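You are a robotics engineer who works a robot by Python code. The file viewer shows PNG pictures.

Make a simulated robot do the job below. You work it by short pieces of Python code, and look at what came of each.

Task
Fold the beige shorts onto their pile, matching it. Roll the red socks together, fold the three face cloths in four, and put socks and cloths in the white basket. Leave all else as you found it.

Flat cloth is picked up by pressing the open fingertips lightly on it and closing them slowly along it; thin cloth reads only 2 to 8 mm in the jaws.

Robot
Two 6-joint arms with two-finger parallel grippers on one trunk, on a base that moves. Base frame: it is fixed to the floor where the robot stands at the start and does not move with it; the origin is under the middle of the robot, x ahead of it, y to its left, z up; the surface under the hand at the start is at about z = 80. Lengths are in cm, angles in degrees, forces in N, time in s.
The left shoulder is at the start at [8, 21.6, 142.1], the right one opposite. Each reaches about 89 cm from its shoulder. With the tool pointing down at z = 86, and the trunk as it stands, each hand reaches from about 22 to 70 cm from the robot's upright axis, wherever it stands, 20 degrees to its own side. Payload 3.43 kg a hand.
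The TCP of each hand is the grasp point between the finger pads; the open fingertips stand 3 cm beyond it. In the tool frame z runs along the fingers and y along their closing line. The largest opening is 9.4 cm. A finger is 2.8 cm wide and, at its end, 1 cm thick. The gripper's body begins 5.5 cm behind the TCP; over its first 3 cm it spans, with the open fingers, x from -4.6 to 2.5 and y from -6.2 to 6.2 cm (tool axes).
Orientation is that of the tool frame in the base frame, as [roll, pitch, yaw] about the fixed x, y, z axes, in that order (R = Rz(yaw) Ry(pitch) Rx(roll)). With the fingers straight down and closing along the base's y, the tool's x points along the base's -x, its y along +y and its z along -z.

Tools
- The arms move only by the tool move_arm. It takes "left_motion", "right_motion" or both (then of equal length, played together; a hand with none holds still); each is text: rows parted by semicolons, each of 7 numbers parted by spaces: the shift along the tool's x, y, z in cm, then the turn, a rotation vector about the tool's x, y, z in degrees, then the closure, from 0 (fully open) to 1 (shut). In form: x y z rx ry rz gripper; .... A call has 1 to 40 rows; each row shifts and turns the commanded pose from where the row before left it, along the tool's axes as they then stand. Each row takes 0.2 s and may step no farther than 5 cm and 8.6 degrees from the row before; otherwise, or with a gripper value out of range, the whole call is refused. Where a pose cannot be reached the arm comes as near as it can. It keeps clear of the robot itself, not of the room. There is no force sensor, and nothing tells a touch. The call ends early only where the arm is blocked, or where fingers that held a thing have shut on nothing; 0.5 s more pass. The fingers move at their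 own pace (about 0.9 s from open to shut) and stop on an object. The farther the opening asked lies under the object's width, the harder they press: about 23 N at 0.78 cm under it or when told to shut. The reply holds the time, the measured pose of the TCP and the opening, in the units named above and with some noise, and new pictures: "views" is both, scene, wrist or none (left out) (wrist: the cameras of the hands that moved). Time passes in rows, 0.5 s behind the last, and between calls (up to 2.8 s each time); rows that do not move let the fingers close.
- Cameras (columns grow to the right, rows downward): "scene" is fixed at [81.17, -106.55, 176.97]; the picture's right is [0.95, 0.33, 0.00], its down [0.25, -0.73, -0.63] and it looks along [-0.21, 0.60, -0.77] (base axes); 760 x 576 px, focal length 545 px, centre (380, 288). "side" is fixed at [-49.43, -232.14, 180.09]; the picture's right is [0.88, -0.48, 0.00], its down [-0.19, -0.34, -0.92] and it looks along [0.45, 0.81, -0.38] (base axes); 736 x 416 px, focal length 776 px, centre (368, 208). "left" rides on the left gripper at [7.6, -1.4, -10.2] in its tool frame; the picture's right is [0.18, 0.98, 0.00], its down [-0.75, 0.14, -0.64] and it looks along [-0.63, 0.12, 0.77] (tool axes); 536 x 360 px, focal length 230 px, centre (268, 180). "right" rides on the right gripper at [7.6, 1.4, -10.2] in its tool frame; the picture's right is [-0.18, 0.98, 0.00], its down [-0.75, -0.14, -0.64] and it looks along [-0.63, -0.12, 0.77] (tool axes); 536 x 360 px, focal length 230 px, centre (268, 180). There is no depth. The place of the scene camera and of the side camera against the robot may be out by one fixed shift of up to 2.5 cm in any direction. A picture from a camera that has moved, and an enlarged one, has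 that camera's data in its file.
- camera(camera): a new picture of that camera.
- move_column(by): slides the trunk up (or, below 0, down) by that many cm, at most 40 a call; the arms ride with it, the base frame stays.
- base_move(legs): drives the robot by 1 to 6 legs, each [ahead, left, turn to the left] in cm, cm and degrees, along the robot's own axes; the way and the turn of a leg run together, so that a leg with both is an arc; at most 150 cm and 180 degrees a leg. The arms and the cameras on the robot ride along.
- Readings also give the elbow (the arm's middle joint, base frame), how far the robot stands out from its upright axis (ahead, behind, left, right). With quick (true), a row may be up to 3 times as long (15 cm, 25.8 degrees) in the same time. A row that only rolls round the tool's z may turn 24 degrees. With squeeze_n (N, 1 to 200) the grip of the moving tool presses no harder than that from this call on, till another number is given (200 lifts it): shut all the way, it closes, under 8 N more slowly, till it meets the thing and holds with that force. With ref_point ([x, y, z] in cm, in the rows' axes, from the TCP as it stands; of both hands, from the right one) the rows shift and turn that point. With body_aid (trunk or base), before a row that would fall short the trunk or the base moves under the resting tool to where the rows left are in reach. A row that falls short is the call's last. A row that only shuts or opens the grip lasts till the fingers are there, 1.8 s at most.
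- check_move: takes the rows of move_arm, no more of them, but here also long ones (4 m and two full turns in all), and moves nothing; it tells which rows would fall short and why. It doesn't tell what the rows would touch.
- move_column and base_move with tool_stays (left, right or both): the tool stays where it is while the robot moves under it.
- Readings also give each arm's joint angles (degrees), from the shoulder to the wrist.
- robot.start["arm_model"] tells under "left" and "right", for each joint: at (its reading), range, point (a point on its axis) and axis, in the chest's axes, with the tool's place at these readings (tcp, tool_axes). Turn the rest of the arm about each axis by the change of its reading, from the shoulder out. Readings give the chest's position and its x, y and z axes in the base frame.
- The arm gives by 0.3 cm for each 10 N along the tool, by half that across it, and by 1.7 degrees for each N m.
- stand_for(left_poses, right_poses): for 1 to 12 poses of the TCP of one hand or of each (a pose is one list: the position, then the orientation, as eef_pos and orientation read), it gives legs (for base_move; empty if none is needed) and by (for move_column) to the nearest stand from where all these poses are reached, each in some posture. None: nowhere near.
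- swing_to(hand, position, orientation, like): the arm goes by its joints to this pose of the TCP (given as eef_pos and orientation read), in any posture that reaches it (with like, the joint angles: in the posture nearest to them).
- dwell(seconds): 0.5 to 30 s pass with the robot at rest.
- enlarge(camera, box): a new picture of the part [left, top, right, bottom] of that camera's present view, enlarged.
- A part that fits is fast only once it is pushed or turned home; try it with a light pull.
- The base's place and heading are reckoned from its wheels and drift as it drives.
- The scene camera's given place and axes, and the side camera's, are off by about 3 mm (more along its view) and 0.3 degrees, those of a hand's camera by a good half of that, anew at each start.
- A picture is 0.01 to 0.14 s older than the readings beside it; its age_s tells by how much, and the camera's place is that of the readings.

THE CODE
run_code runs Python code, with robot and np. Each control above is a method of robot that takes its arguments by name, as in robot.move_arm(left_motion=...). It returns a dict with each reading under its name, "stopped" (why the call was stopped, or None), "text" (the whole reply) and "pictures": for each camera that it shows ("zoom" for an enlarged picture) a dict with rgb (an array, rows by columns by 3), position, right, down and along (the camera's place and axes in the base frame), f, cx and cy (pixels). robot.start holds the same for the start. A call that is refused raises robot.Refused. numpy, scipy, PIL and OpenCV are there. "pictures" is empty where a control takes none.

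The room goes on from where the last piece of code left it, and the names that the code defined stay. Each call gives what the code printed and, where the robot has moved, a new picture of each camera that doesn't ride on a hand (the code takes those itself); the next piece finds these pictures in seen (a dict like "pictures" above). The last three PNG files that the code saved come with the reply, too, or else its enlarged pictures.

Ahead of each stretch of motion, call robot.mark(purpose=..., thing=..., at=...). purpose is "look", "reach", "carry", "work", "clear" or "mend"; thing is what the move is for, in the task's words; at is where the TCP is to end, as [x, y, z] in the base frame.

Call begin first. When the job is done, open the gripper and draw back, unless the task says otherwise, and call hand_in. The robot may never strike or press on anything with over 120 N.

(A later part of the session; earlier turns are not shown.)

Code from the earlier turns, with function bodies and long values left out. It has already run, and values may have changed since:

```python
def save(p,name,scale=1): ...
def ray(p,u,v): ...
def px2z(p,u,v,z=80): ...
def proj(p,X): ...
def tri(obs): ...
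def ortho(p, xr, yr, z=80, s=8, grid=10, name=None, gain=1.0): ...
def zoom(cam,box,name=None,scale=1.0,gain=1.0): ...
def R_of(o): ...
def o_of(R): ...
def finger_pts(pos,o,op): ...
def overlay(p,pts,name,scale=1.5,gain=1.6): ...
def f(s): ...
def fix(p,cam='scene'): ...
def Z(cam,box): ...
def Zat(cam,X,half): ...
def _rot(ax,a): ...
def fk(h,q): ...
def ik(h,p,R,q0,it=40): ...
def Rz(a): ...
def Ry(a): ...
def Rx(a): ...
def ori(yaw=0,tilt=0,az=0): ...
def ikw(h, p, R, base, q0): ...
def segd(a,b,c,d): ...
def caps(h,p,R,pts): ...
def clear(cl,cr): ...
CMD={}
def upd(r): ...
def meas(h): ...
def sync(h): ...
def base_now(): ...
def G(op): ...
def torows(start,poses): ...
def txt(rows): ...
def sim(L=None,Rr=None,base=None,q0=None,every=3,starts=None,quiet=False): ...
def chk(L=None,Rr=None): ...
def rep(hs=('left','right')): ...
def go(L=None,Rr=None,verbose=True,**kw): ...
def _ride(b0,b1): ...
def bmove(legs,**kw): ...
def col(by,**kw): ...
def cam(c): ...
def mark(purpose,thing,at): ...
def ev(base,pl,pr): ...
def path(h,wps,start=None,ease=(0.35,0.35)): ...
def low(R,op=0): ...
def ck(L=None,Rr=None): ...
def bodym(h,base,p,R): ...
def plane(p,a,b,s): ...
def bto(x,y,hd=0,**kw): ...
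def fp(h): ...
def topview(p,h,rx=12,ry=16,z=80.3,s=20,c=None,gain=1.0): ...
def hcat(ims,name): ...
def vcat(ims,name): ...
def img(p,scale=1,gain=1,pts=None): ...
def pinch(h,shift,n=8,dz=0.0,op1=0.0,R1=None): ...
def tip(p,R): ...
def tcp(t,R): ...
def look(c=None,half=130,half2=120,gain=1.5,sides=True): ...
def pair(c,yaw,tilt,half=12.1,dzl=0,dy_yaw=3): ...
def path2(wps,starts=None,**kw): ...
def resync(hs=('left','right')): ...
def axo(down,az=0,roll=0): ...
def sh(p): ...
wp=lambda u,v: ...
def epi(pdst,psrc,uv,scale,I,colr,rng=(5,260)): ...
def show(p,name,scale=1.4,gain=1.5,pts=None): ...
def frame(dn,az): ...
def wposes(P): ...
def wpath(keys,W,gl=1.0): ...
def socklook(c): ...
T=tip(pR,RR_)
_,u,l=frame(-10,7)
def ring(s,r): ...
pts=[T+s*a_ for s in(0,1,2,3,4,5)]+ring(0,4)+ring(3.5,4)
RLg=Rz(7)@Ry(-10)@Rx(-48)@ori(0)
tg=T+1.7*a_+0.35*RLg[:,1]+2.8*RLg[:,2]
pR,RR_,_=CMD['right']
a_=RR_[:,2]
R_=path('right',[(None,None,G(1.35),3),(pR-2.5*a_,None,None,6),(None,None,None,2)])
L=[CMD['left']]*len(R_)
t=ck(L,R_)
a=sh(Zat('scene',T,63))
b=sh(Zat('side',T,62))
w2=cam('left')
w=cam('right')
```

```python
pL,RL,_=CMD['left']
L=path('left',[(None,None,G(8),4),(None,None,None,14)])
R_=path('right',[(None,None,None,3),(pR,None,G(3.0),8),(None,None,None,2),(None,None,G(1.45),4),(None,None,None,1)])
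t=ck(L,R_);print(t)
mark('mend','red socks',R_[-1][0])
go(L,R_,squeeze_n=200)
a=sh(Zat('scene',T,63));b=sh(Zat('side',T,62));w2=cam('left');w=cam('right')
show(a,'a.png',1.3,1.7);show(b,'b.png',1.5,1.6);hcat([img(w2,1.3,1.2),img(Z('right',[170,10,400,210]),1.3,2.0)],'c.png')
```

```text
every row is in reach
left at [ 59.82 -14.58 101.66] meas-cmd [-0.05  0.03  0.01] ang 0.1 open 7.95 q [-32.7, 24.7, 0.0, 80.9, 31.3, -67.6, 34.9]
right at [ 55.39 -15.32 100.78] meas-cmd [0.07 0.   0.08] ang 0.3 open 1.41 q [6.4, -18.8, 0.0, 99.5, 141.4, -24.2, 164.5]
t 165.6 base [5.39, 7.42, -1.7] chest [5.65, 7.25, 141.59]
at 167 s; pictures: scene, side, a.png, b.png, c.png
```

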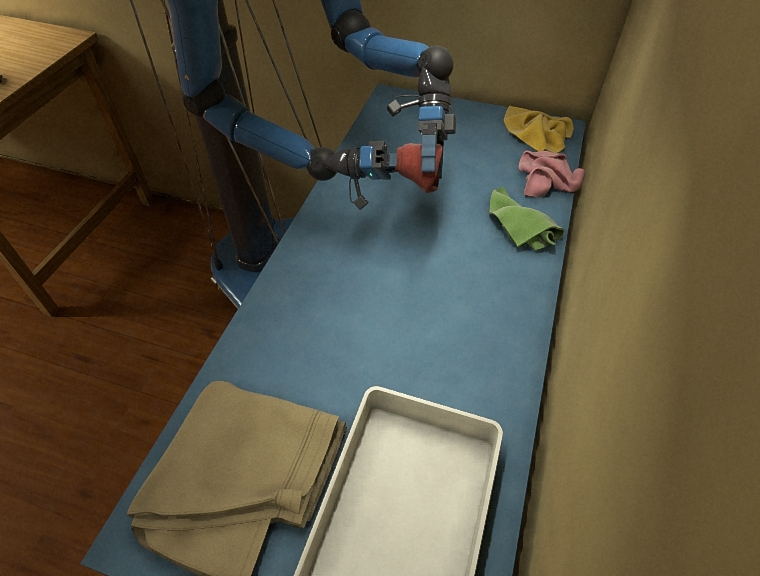

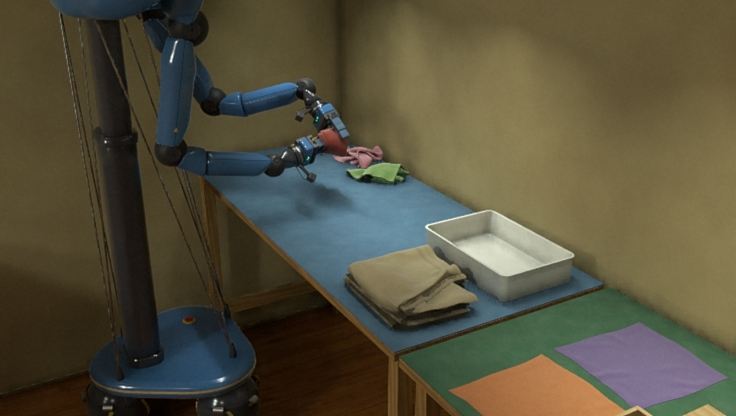

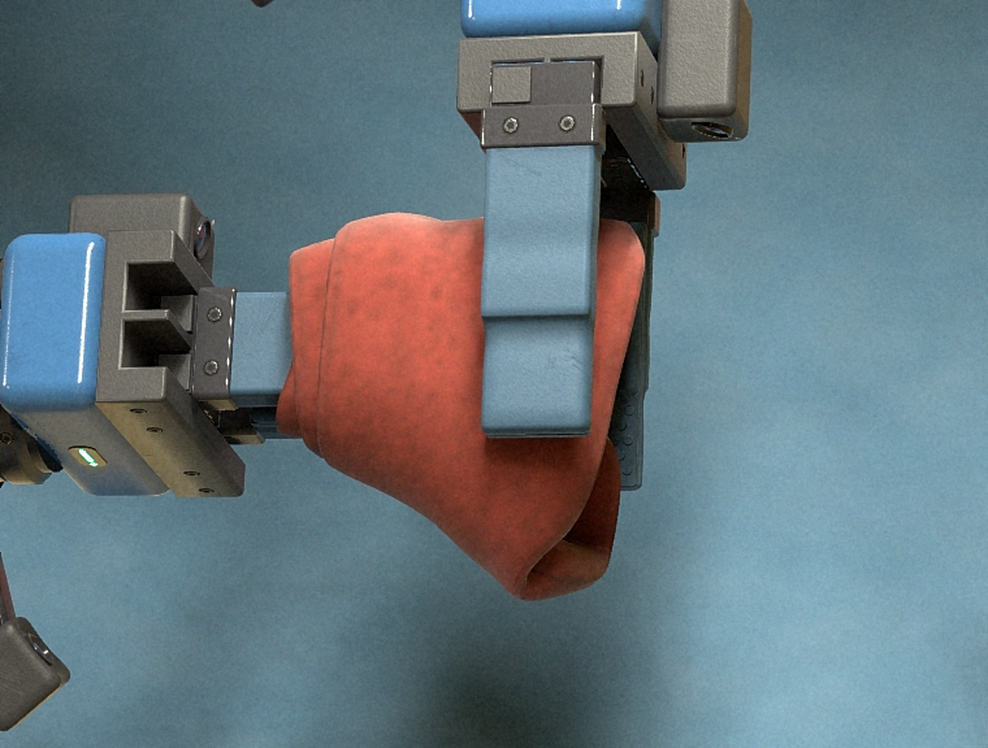

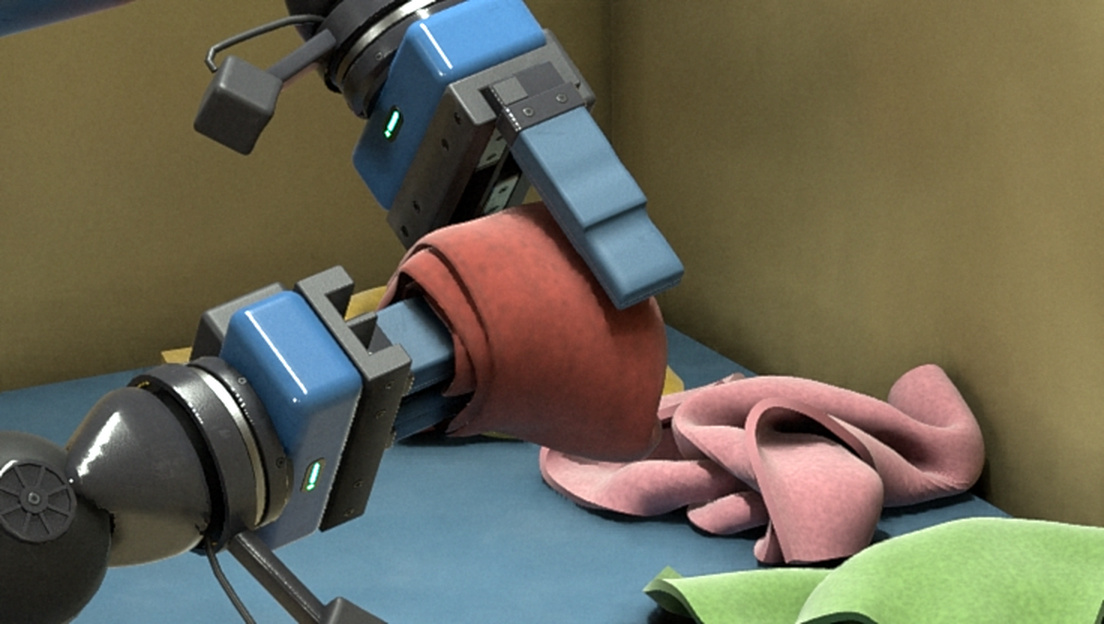

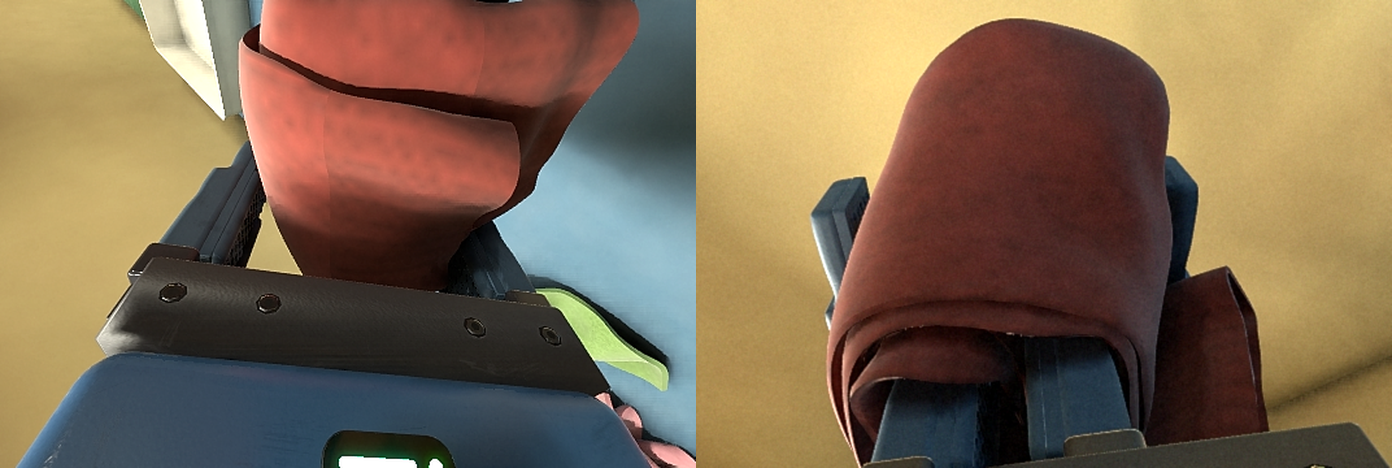

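```python
L=path('left',[(pL+0.25*a_,None,1.0,6),(None,None,1.0,3)])
mark('reach','red socks',L[-1][0])
go(L,None)
R_=path('right',[(pR-2.5*a_,None,None,7),(None,None,None,1)])
mark('clear','red socks',R_[-1][0])
go([CMD['left']]*len(R_),R_)
a=sh(Zat('scene',T,63));b=sh(Zat('side',T,62));w2=cam('left')
show(a,'a.png',1.3,1.7);show(b,'b.png',1.5,1.6);hcat([img(w2,1.3,1.2),img(Z('right',[170,10,400,210]),1.3,2.0)],'c.png')
```

```text
left at [ 60.32 -14.54 101.86] meas-cmd [0.2  0.04 0.16] ang 0.4 open 1.47 q [-32.4, 25.2, 0.0, 80.3, 31.6, -67.4, 34.7]
t 171.4 base [5.39, 7.42, -1.7] chest [5.65, 7.25, 141.59]
left at [ 60.11 -14.57 101.71] meas-cmd [-0.01  0.01  0.01] ang 0.1 open 1.44 q [-32.5, 25.0, 0.0, 80.4, 31.6, -67.5, 34.6]
right at [ 53.   -15.62 100.3 ] meas-cmd [0.12 0.   0.03] ang 0.4 open 1.39 q [8.2, -22.1, 0.0, 100.9, 140.7, -26.8, 165.0]
t 173.3 base [5.39, 7.42, -1.7] chest [5.65, 7.25, 141.59]
at 173 s; pictures: scene, side, a.png, b.png, c.png
```

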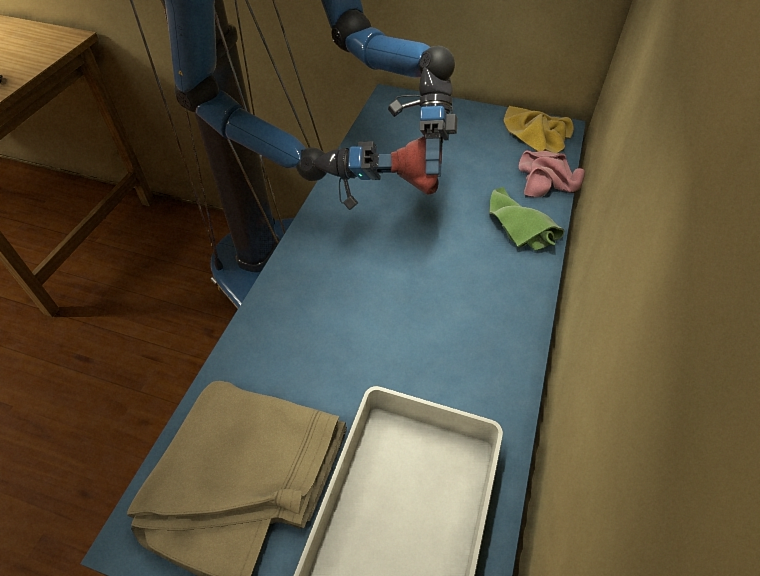

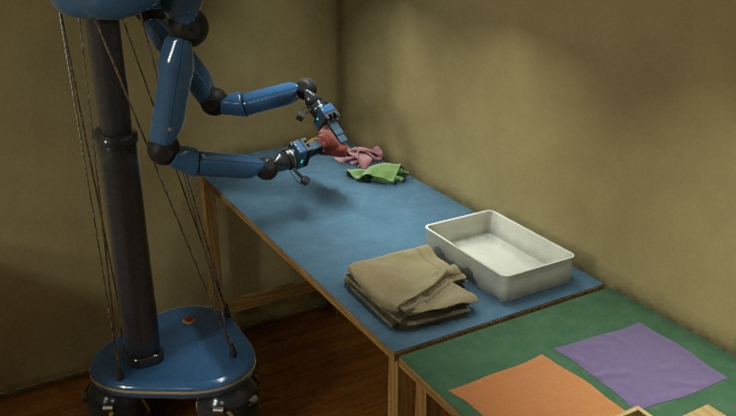

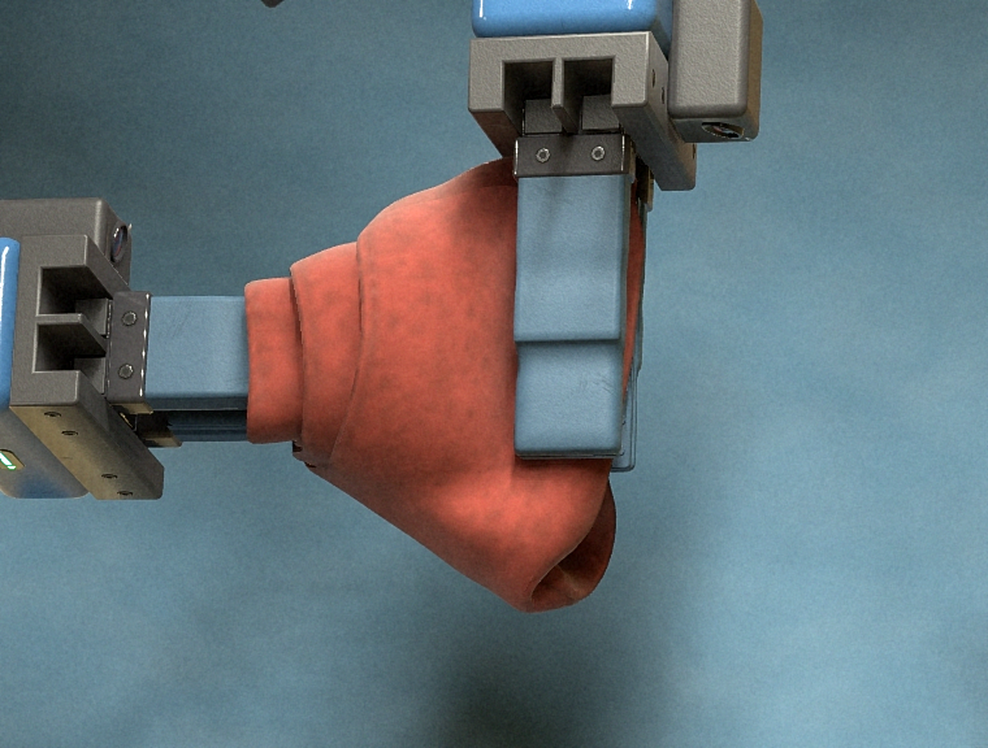

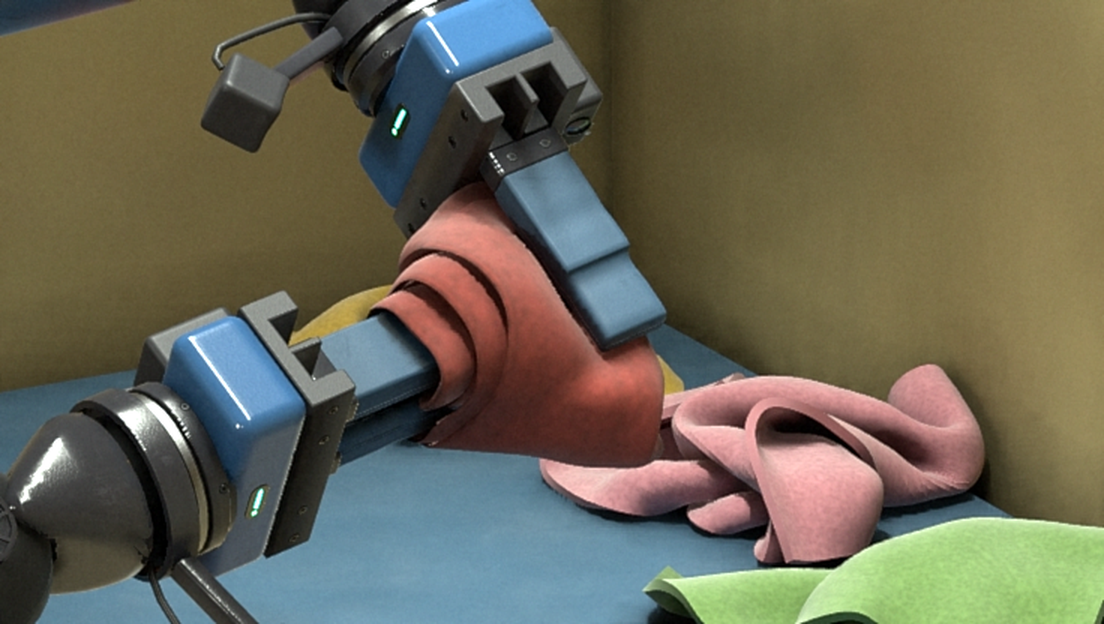

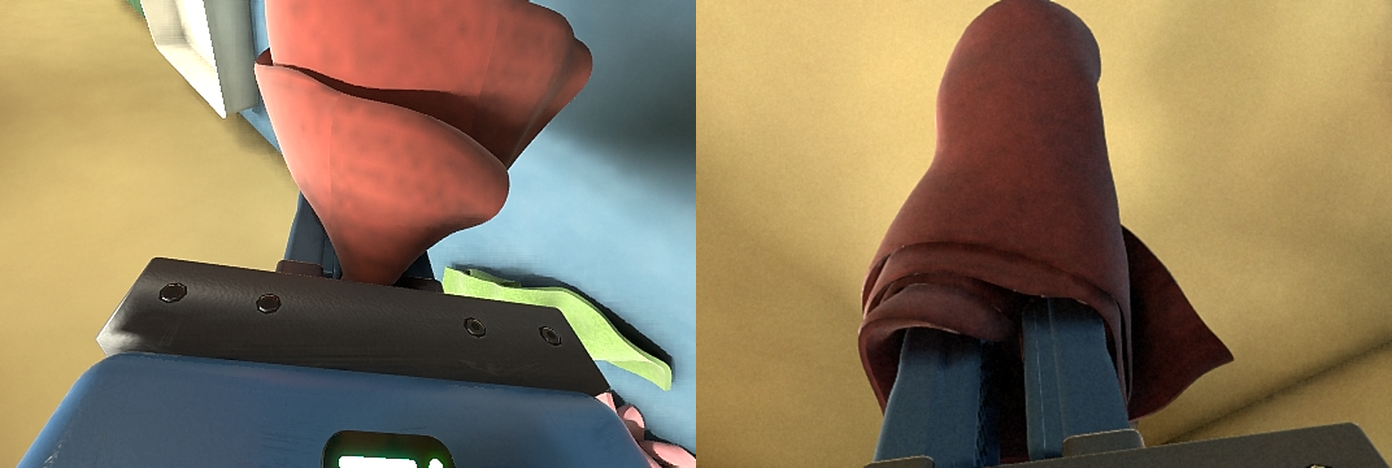

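```python
R_=path('right',[(pR-4.8*a_,None,G(1.25),7)])
mark('clear','red socks',R_[-1][0])
go([CMD['left']]*len(R_),R_)
a=sh(Zat('scene',T,63));b=sh(Zat('side',T,62));w2=cam('left')
show(a,'a.png',1.3,1.7);show(b,'b.png',1.5,1.6);hcat([img(w2,1.3,1.2),img(Z('right',[170,10,400,210]),1.3,2.0)],'c.png')
```

```text
left at [ 60.14 -14.58 101.72] meas-cmd [0.02 0.   0.02] ang 0.2 open 1.43 q [-32.5, 25.1, 0.0, 80.3, 31.5, -67.4, 34.6]
right at [ 50.64 -15.9   99.92] meas-cmd [ 0.01 -0.    0.05] ang 0.4 open 1.32 q [10.4, -25.3, 0.0, 102.2, 139.5, -29.5, 165.8]
t 175.1 base [5.39, 7.42, -1.7] chest [5.65, 7.25, 141.59]
at 175 s; pictures: scene, side, a.png, b.png, c.png
```

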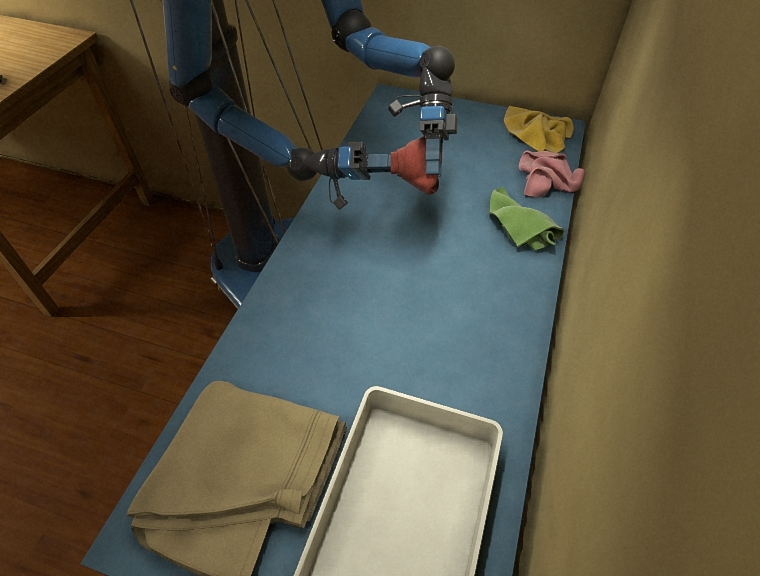

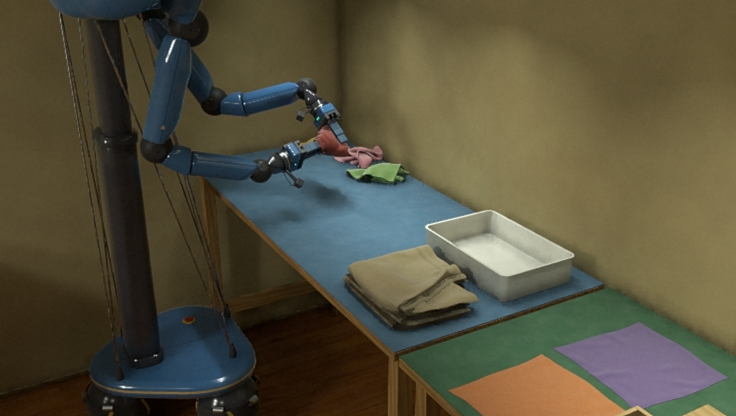

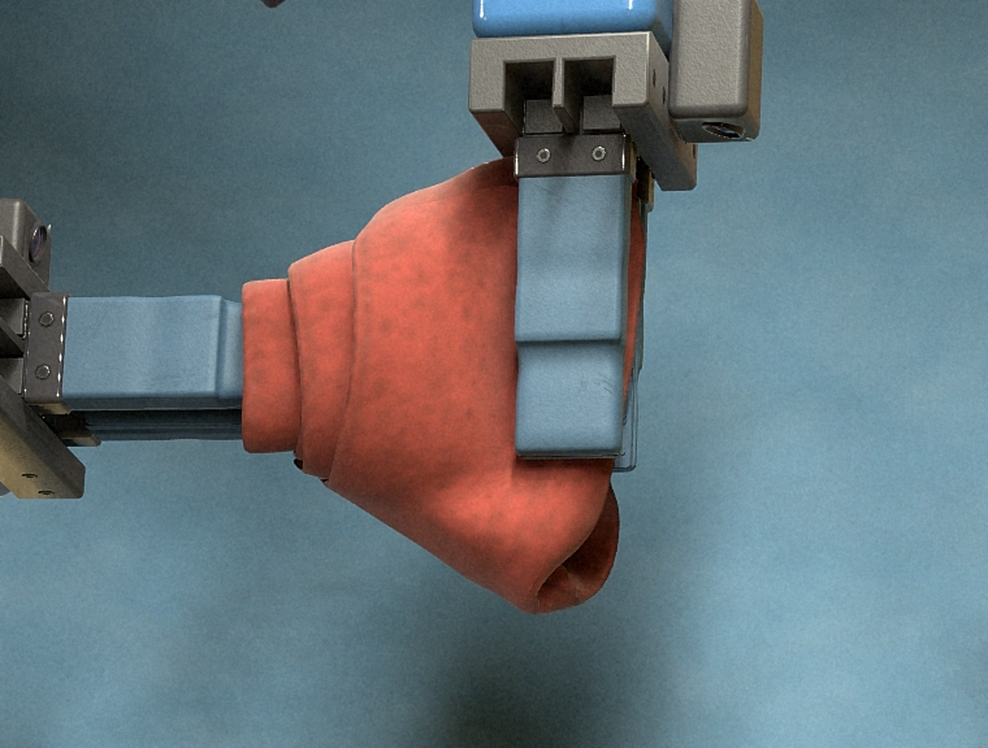

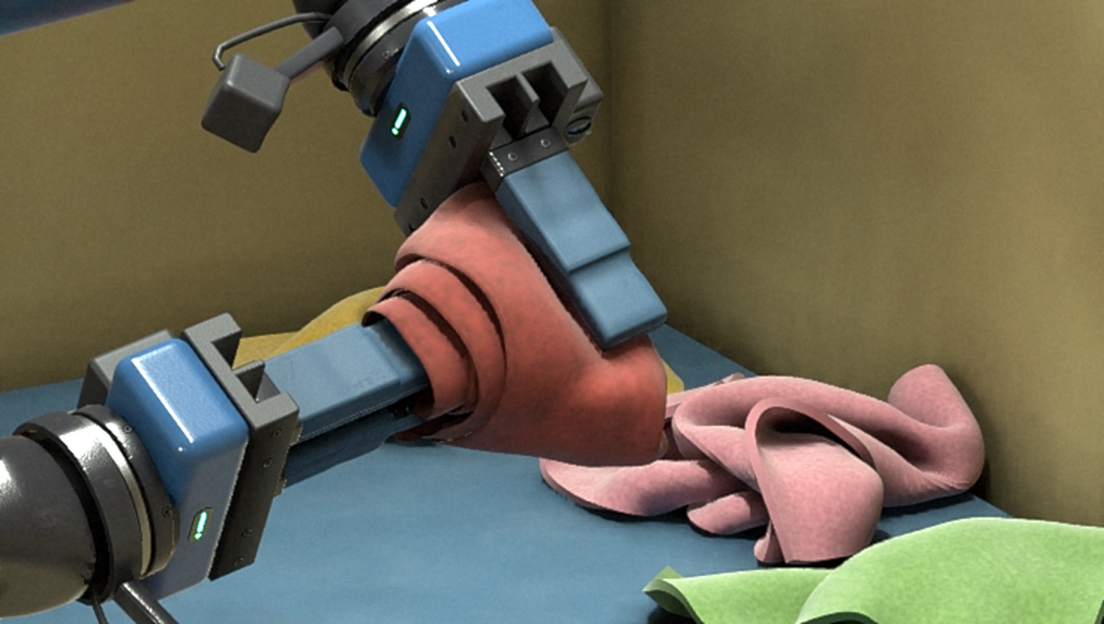

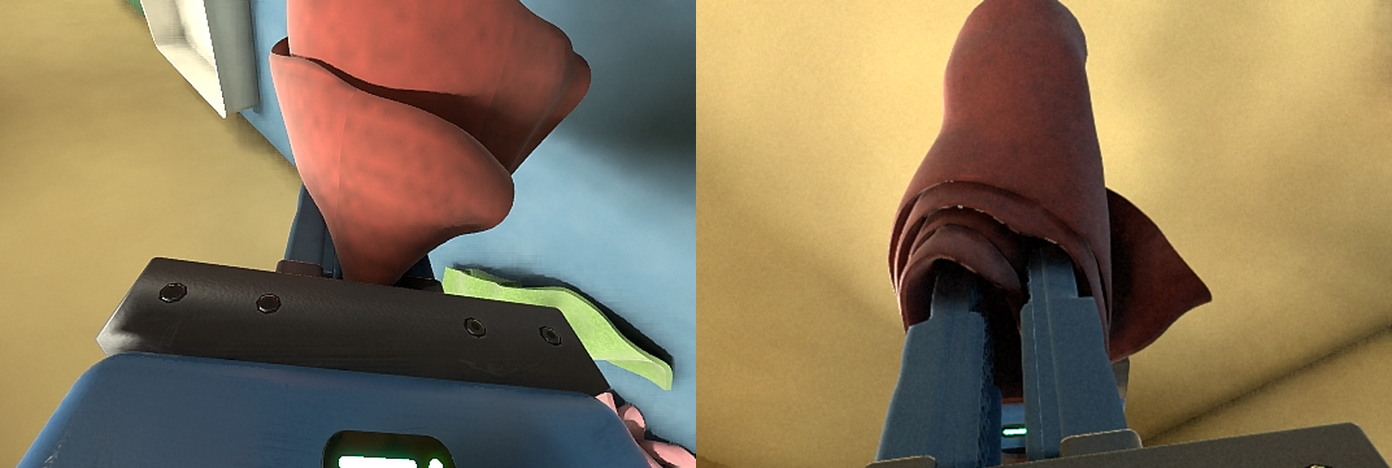

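```python
Rset=Rz(3)@Ry(-3)@Rx(-61)@ori(0)
R_=path('right',[(pR-8.6*a_,None,None,6),((48,-18,100.5),axo(3,12,262),None,6),((49,-19,100),axo(15,15,222),None,6),((51,-18,100),axo(24,12,168),G(3),7),((53,-17,100),axo(33,8,120),G(5),6),((55,-16,100),axo(42,4,72),G(6),6)])
pL=CMD['left'][0]
L=path('left',[(None,None,None,7),(tcp((57,-4,96),RLg),Rz(5)@Ry(-6)@Rx(-54)@ori(0),None,8),(tcp((52.5,10,86),Rset),Rset,None,10),(tcp((52,13.5,83.0),Rset),Rset,None,6),(tcp((52,14.5,82.3),Rset),Rset,None,4),(None,None,None,2)])
sim(L,R_,every=5);t=ck(L,R_);print(t)
if 'every row' in t:
    mark('carry','red socks',L[-1][0])
    go(L,R_)
    c=(49,16,83)
    a=sh(Zat('scene',c,63));b=sh(Zat('side',c,62));w2=cam('left')
    show(a,'a.png',1.3,1.9);show(b,'b.png',1.5,1.6);show(w2,'c.png',1.6,1.4)
```

```text
0 |l p[60, -15, 102] q[-32, 25, 80, 31, -68, 35] ez110 dq0 |r p[50, -16, 100] q[11, -26, 102, 140, -31, 166] ez107 dq1 clr4
 5 |l p[60, -15, 102] q[-32, 25, 80, 31, -68, 35] ez110 dq0 |r p[47, -16, 99] q[15, -30, 103, 137, -36, 168] ez108 dq1 clr6
10 |l p[59, -10, 100] q[-27, 19, 86, 39, -70, 30] ez109 dq2 |r p[48, -18, 100] q[25, -29, 112, 98, -39, 169] ez108 dq7 clr6
15 |l p[56, 0, 97] q[-16, 9, 93, 49, -76, 18] ez106 dq2 |r p[49, -19, 100] q[29, -27, 117, 75, -46, 156] ez108 dq4 clr13
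20 |l p[53, 8, 91] q[-3, 3, 88, 58, -80, 2] ez106 dq3 |r p[50, -19, 100] q[25, -25, 121, 58, -48, 137] ez107 dq4 clr21
25 |l p[52, 13, 87] q[6, 3, 77, 61, -85, -12] ez106 dq2 |r p[51, -18, 100] q[18, -22, 123, 40, -47, 116] ez107 dq4 clr28
30 |l p[52, 16, 84] q[10, 5, 71, 61, -86, -18] ez106 dq1 |r p[53, -17, 100] q[10, -19, 124, 21, -52, 96] ez106 dq4 clr30
35 |l p[52, 17, 84] q[12, 5, 69, 61, -87, -20] ez106 dq0 |r p[55, -16, 100] q[5, -13, 124, 10, -63, 68] ez105 dq6 clr30
36 |l p[52, 17, 84] q[12, 5, 69, 61, -87, -20] ez106 dq0 |r p[55, -16, 100] q[4, -12, 124, 8, -64, 62] ez105 dq6 clr29
left rows 37 max step 2.3 cm 1.0 deg; right rows 37 max step 0.9 cm 7.8 deg; worst ik 0.01, min clearance 3.6
right hand would fall short: row 8, 9, 10, 11, 12, 13, 14, 15, 16, 17, 18, 19, 20, 21, 22, 23, 24, 25, 26, 27, 28, 29, 30, 31 (row 8: the arm would meet the robot's body; short by 0.4 cm and 8.0 degrees; another posture of the arm reaches the last pose; with b
at 175 s; pictures: scene, side
```

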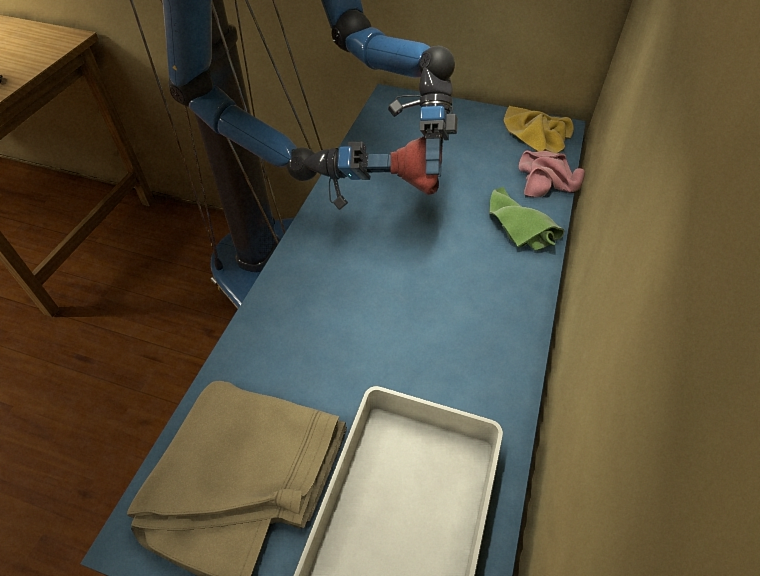

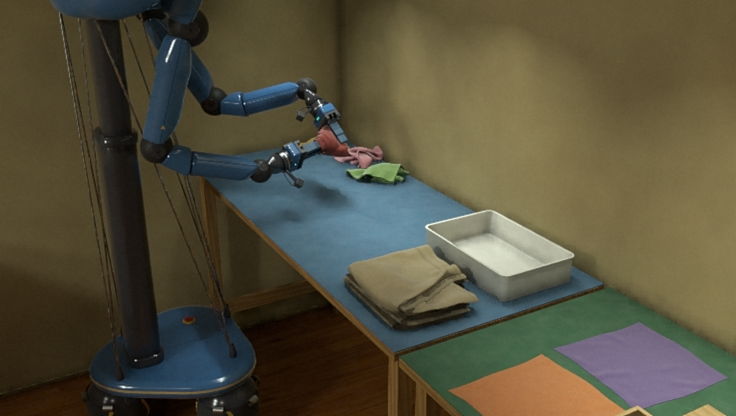

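```python
R_=path('right',[(pR-6*a_,None,None,5),((50,-15.5,100),axo(-8,7,285),None,5),((54,-15,100),axo(3,11,250),None,5),((56,-15,100),axo(15,13,212),None,6),((56,-15,100),axo(26,10,165),G(3),6),((57,-15,100),axo(35,7,118),G(5),6),((58,-14,100),axo(44,4,72),G(6),6)])
L=path('left',[(pL+3*a_,None,None,5),(tcp((60,-3,97),RLg),Rz(5)@Ry(-6)@Rx(-54)@ori(0),None,8),(tcp((52.5,10,86),Rset),Rset,None,12),(tcp((52,13.5,83.0),Rset),Rset,None,7),(tcp((52,14.5,82.3),Rset),Rset,None,5),(None,None,None,2)])
sim(L,R_,every=5);t=ck(L,R_);print(t)
if 'every row' in t:
    mark('carry','red socks',L[-1][0])
    go(L,R_)
    c=(49,16,83)
    a=sh(Zat('scene',c,63));b=sh(Zat('side',c,62));w2=cam('left')
    show(a,'a.png',1.3,1.9);show(b,'b.png',1.5,1.6);show(w2,'c.png',1.6,1.4)
```

```text
0 |l p[61, -15, 102] q[-32, 26, 79, 32, -68, 34] ez111 dq1 |r p[50, -16, 100] q[11, -25, 102, 140, -30, 166] ez107 dq1 clr4
 5 |l p[63, -14, 102] q[-30, 29, 75, 35, -68, 31] ez112 dq1 |r p[49, -16, 100] q[12, -27, 103, 138, -31, 163] ez108 dq3 clr7
10 |l p[61, -4, 100] q[-20, 18, 86, 44, -75, 23] ez108 dq2 |r p[50, -15, 100] q[11, -26, 105, 128, -27, 149] ez107 dq8 clr8
15 |l p[57, 3, 97] q[-10, 10, 90, 52, -79, 13] ez107 dq2 |r p[54, -15, 100] q[11, -21, 109, 82, -24, 160] ez106 dq8 clr12
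20 |l p[54, 9, 91] q[-1, 4, 85, 58, -82, 0] ez106 dq3 |r p[56, -15, 100] q[10, -18, 113, 50, -32, 160] ez106 dq6 clr20
25 |l p[52, 13, 87] q[6, 3, 77, 61, -85, -11] ez106 dq1 |r p[56, -15, 100] q[8, -17, 118, 29, -41, 141] ez106 dq4 clr24
30 |l p[52, 16, 85] q[10, 4, 72, 61, -86, -17] ez106 dq1 |r p[57, -15, 100] q[5, -13, 120, 17, -51, 115] ez106 dq6 clr28
35 |l p[52, 17, 84] q[12, 5, 69, 61, -87, -20] ez106 dq0 |r p[58, -15, 100] q[2, -9, 120, 9, -61, 85] ez105 dq6 clr29
38 |l p[52, 17, 84] q[12, 5, 69, 61, -87, -20] ez106 dq0 |r p[58, -14, 100] q[-1, -6, 119, 4, -67, 67] ez105 dq6 clr27
left rows 39 max step 2.3 cm 1.0 deg; right rows 39 max step 1.0 cm 7.9 deg; worst ik 0.01, min clearance 3.7
every row is in reach
left at [51.83 17.16 83.74] meas-cmd [ 0.04  0.04 -0.01] ang 0.2 open 1.43 q [11.8, 5.3, 0.0, 69.1, 60.6, -86.9, -19.8]
right at [ 58.05 -14.03  99.98] meas-cmd [ 0.05 -0.03 -0.02] ang 0.3 open 6.01 q [-0.7, -6.4, 0.0, 119.4, 3.9, -67.1, 66.7]
t 183.3 base [5.39, 7.42, -1.7] chest [5.66, 7.27, 141.59]
at 183 s; pictures: scene, side, a.png, b.png, c.png
```

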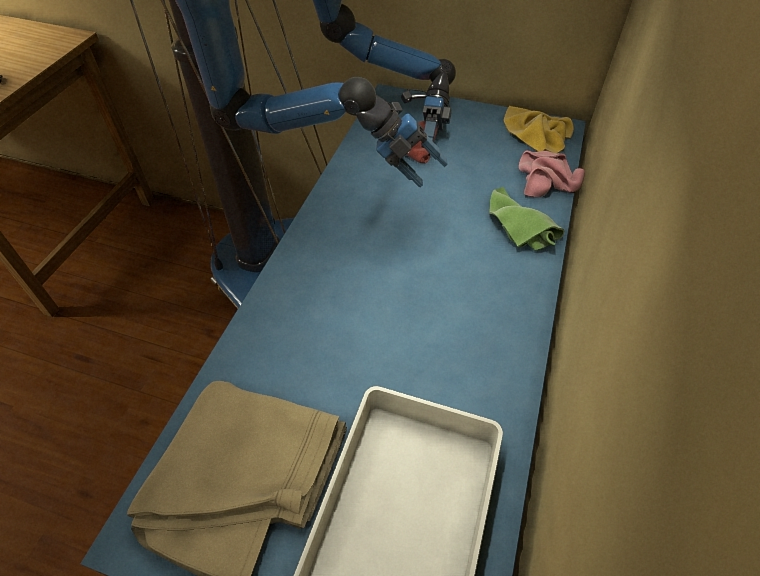

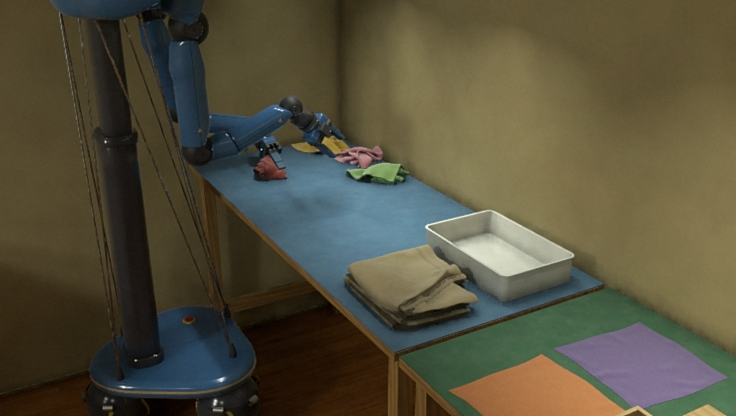

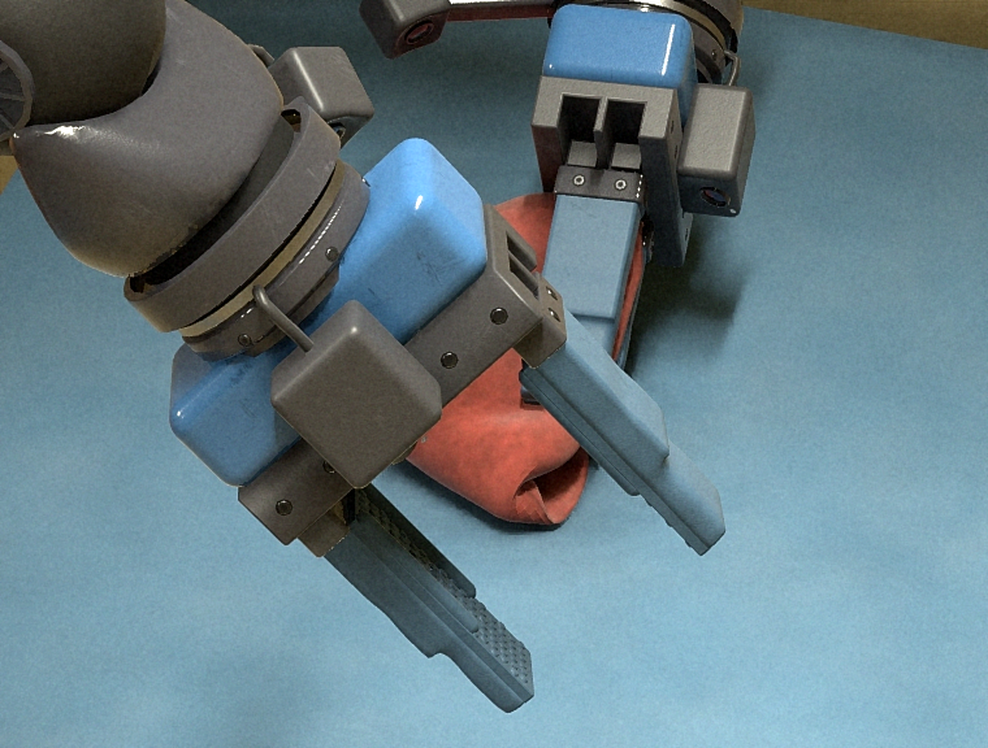

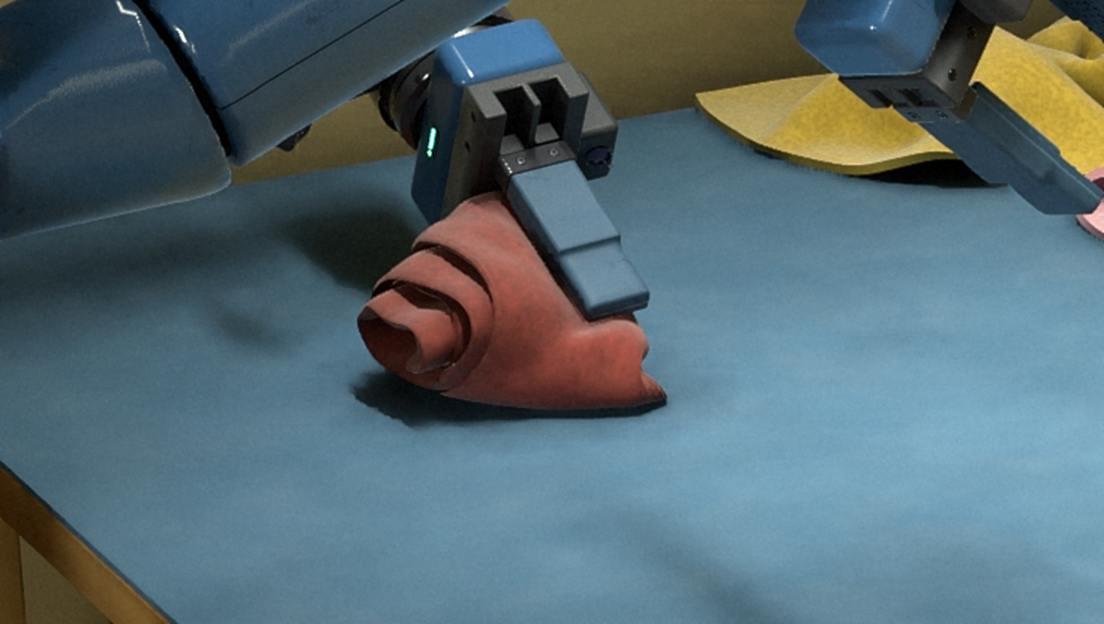

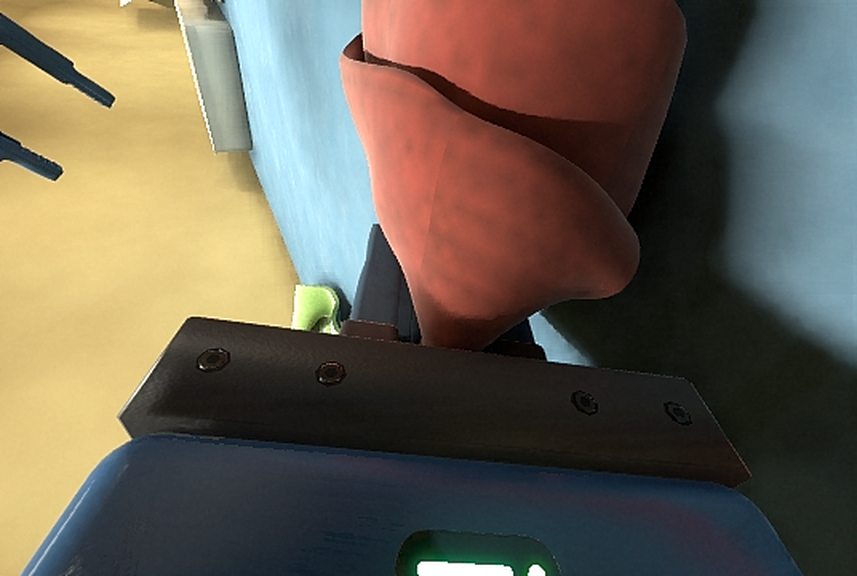

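```python
pL,RL,_=CMD['left']
p1=pL-0.55*RL[:,1]
R1=Rz(0)@Rx(-25)@ori(0,15,0)
L=path('left',[(p1,None,G(3.2),4),(p1+[4.5,0.3,0],None,G(3.4),6),(tcp((60,13,88),R1),Rz(2)@Rx(-42)@ori(0,8,0),G(5),5),(tcp((63,11,92),R1),R1,G(6),4)])
t=ck(L,None);print(t)
if 'every row' in t:
    mark('clear','red socks',L[-1][0])
    go(L,None)
    c=(49,16,83)
    a=sh(Zat('scene',c,63));b=sh(Zat('side',c,62));w2=cam('left')
    show(a,'a.png',1.3,1.9);show(b,'b.png',1.5,1.6);show(w2,'c.png',1.6,1.4)
```

```text
every row is in reach
left at [62.29 12.23 94.7 ] meas-cmd [0.07 0.01 0.07] ang 0.2 open 6.05 q [-8.7, 13.3, 0.0, 93.1, 21.1, -86.1, 16.2]
t 187.7 base [5.39, 7.42, -1.7] chest [5.64, 7.26, 141.59]
at 188 s; pictures: scene, side, a.png, b.png, c.png
```

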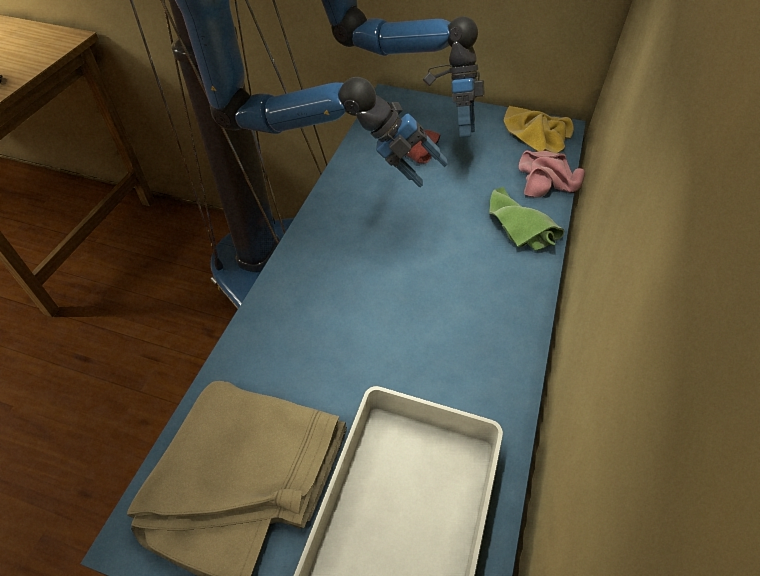

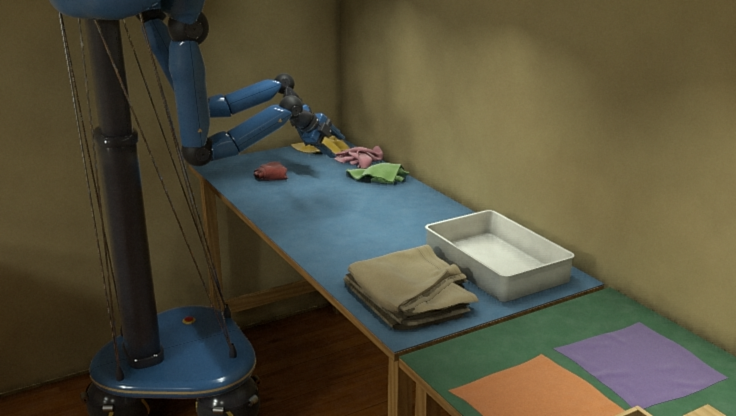

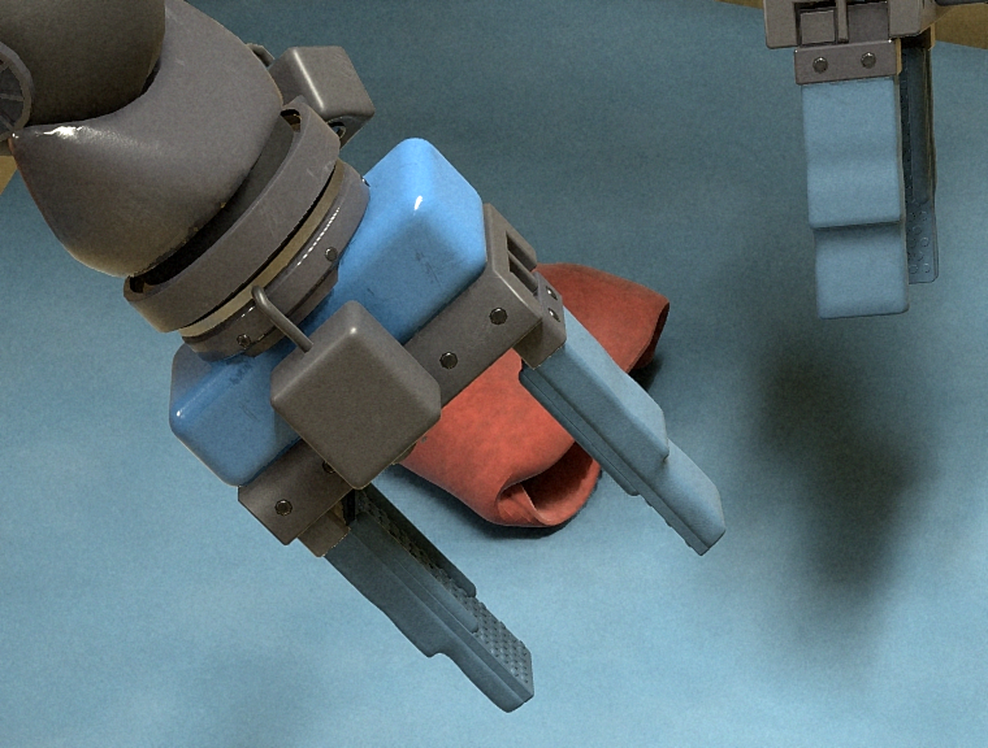

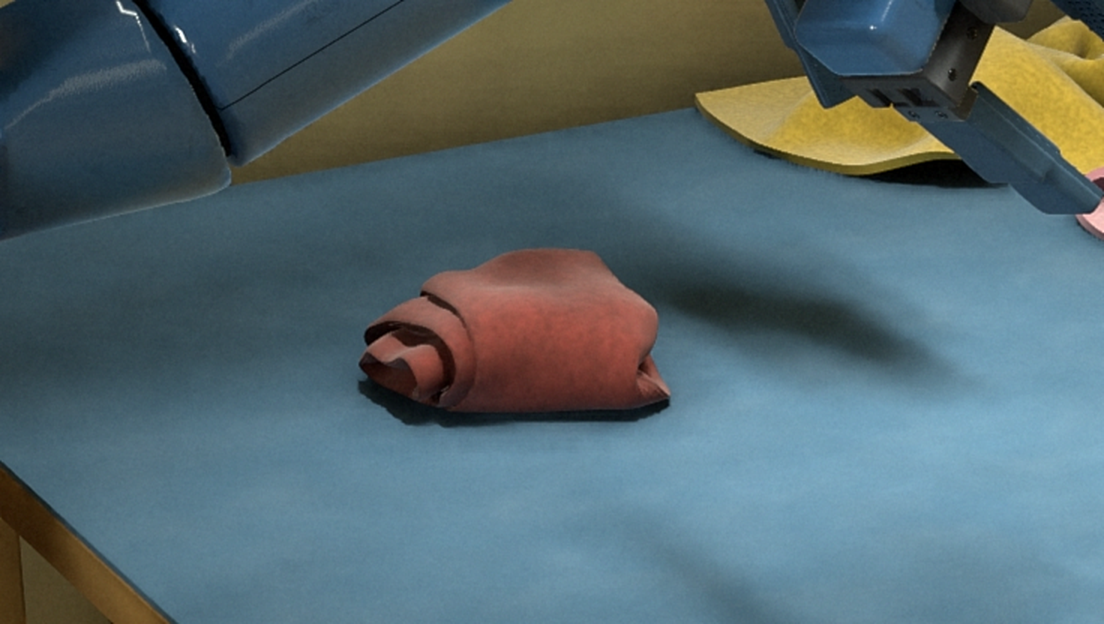

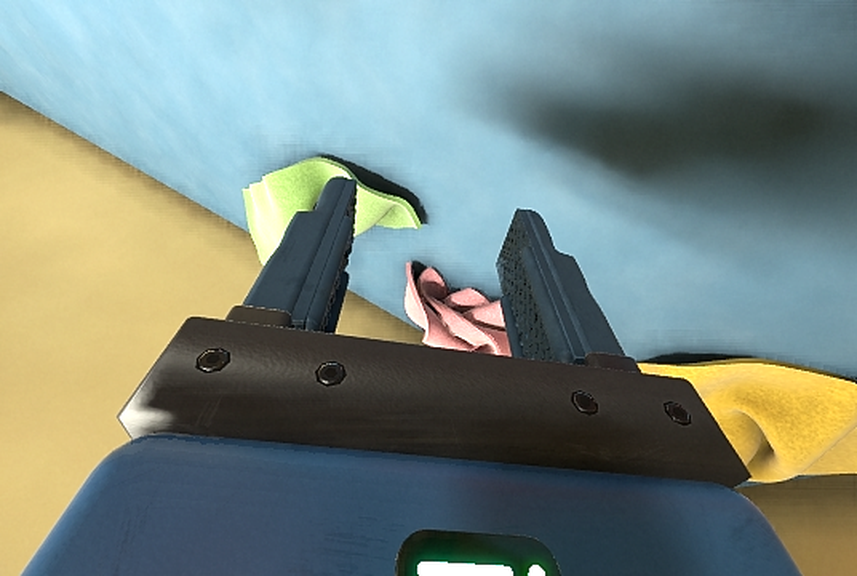

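```python
c=(82,0,83)
ga=sh(Zat('scene',c,63));gb=sh(Zat('side',c,62))
show(ga,'a.png',1.6,1.6);show(gb,'b.png',1.8,1.4);gw=cam('right');show(gw,'c.png',2,1.2)
```

```text
at 188 s; pictures: a.png, b.png, c.png
```

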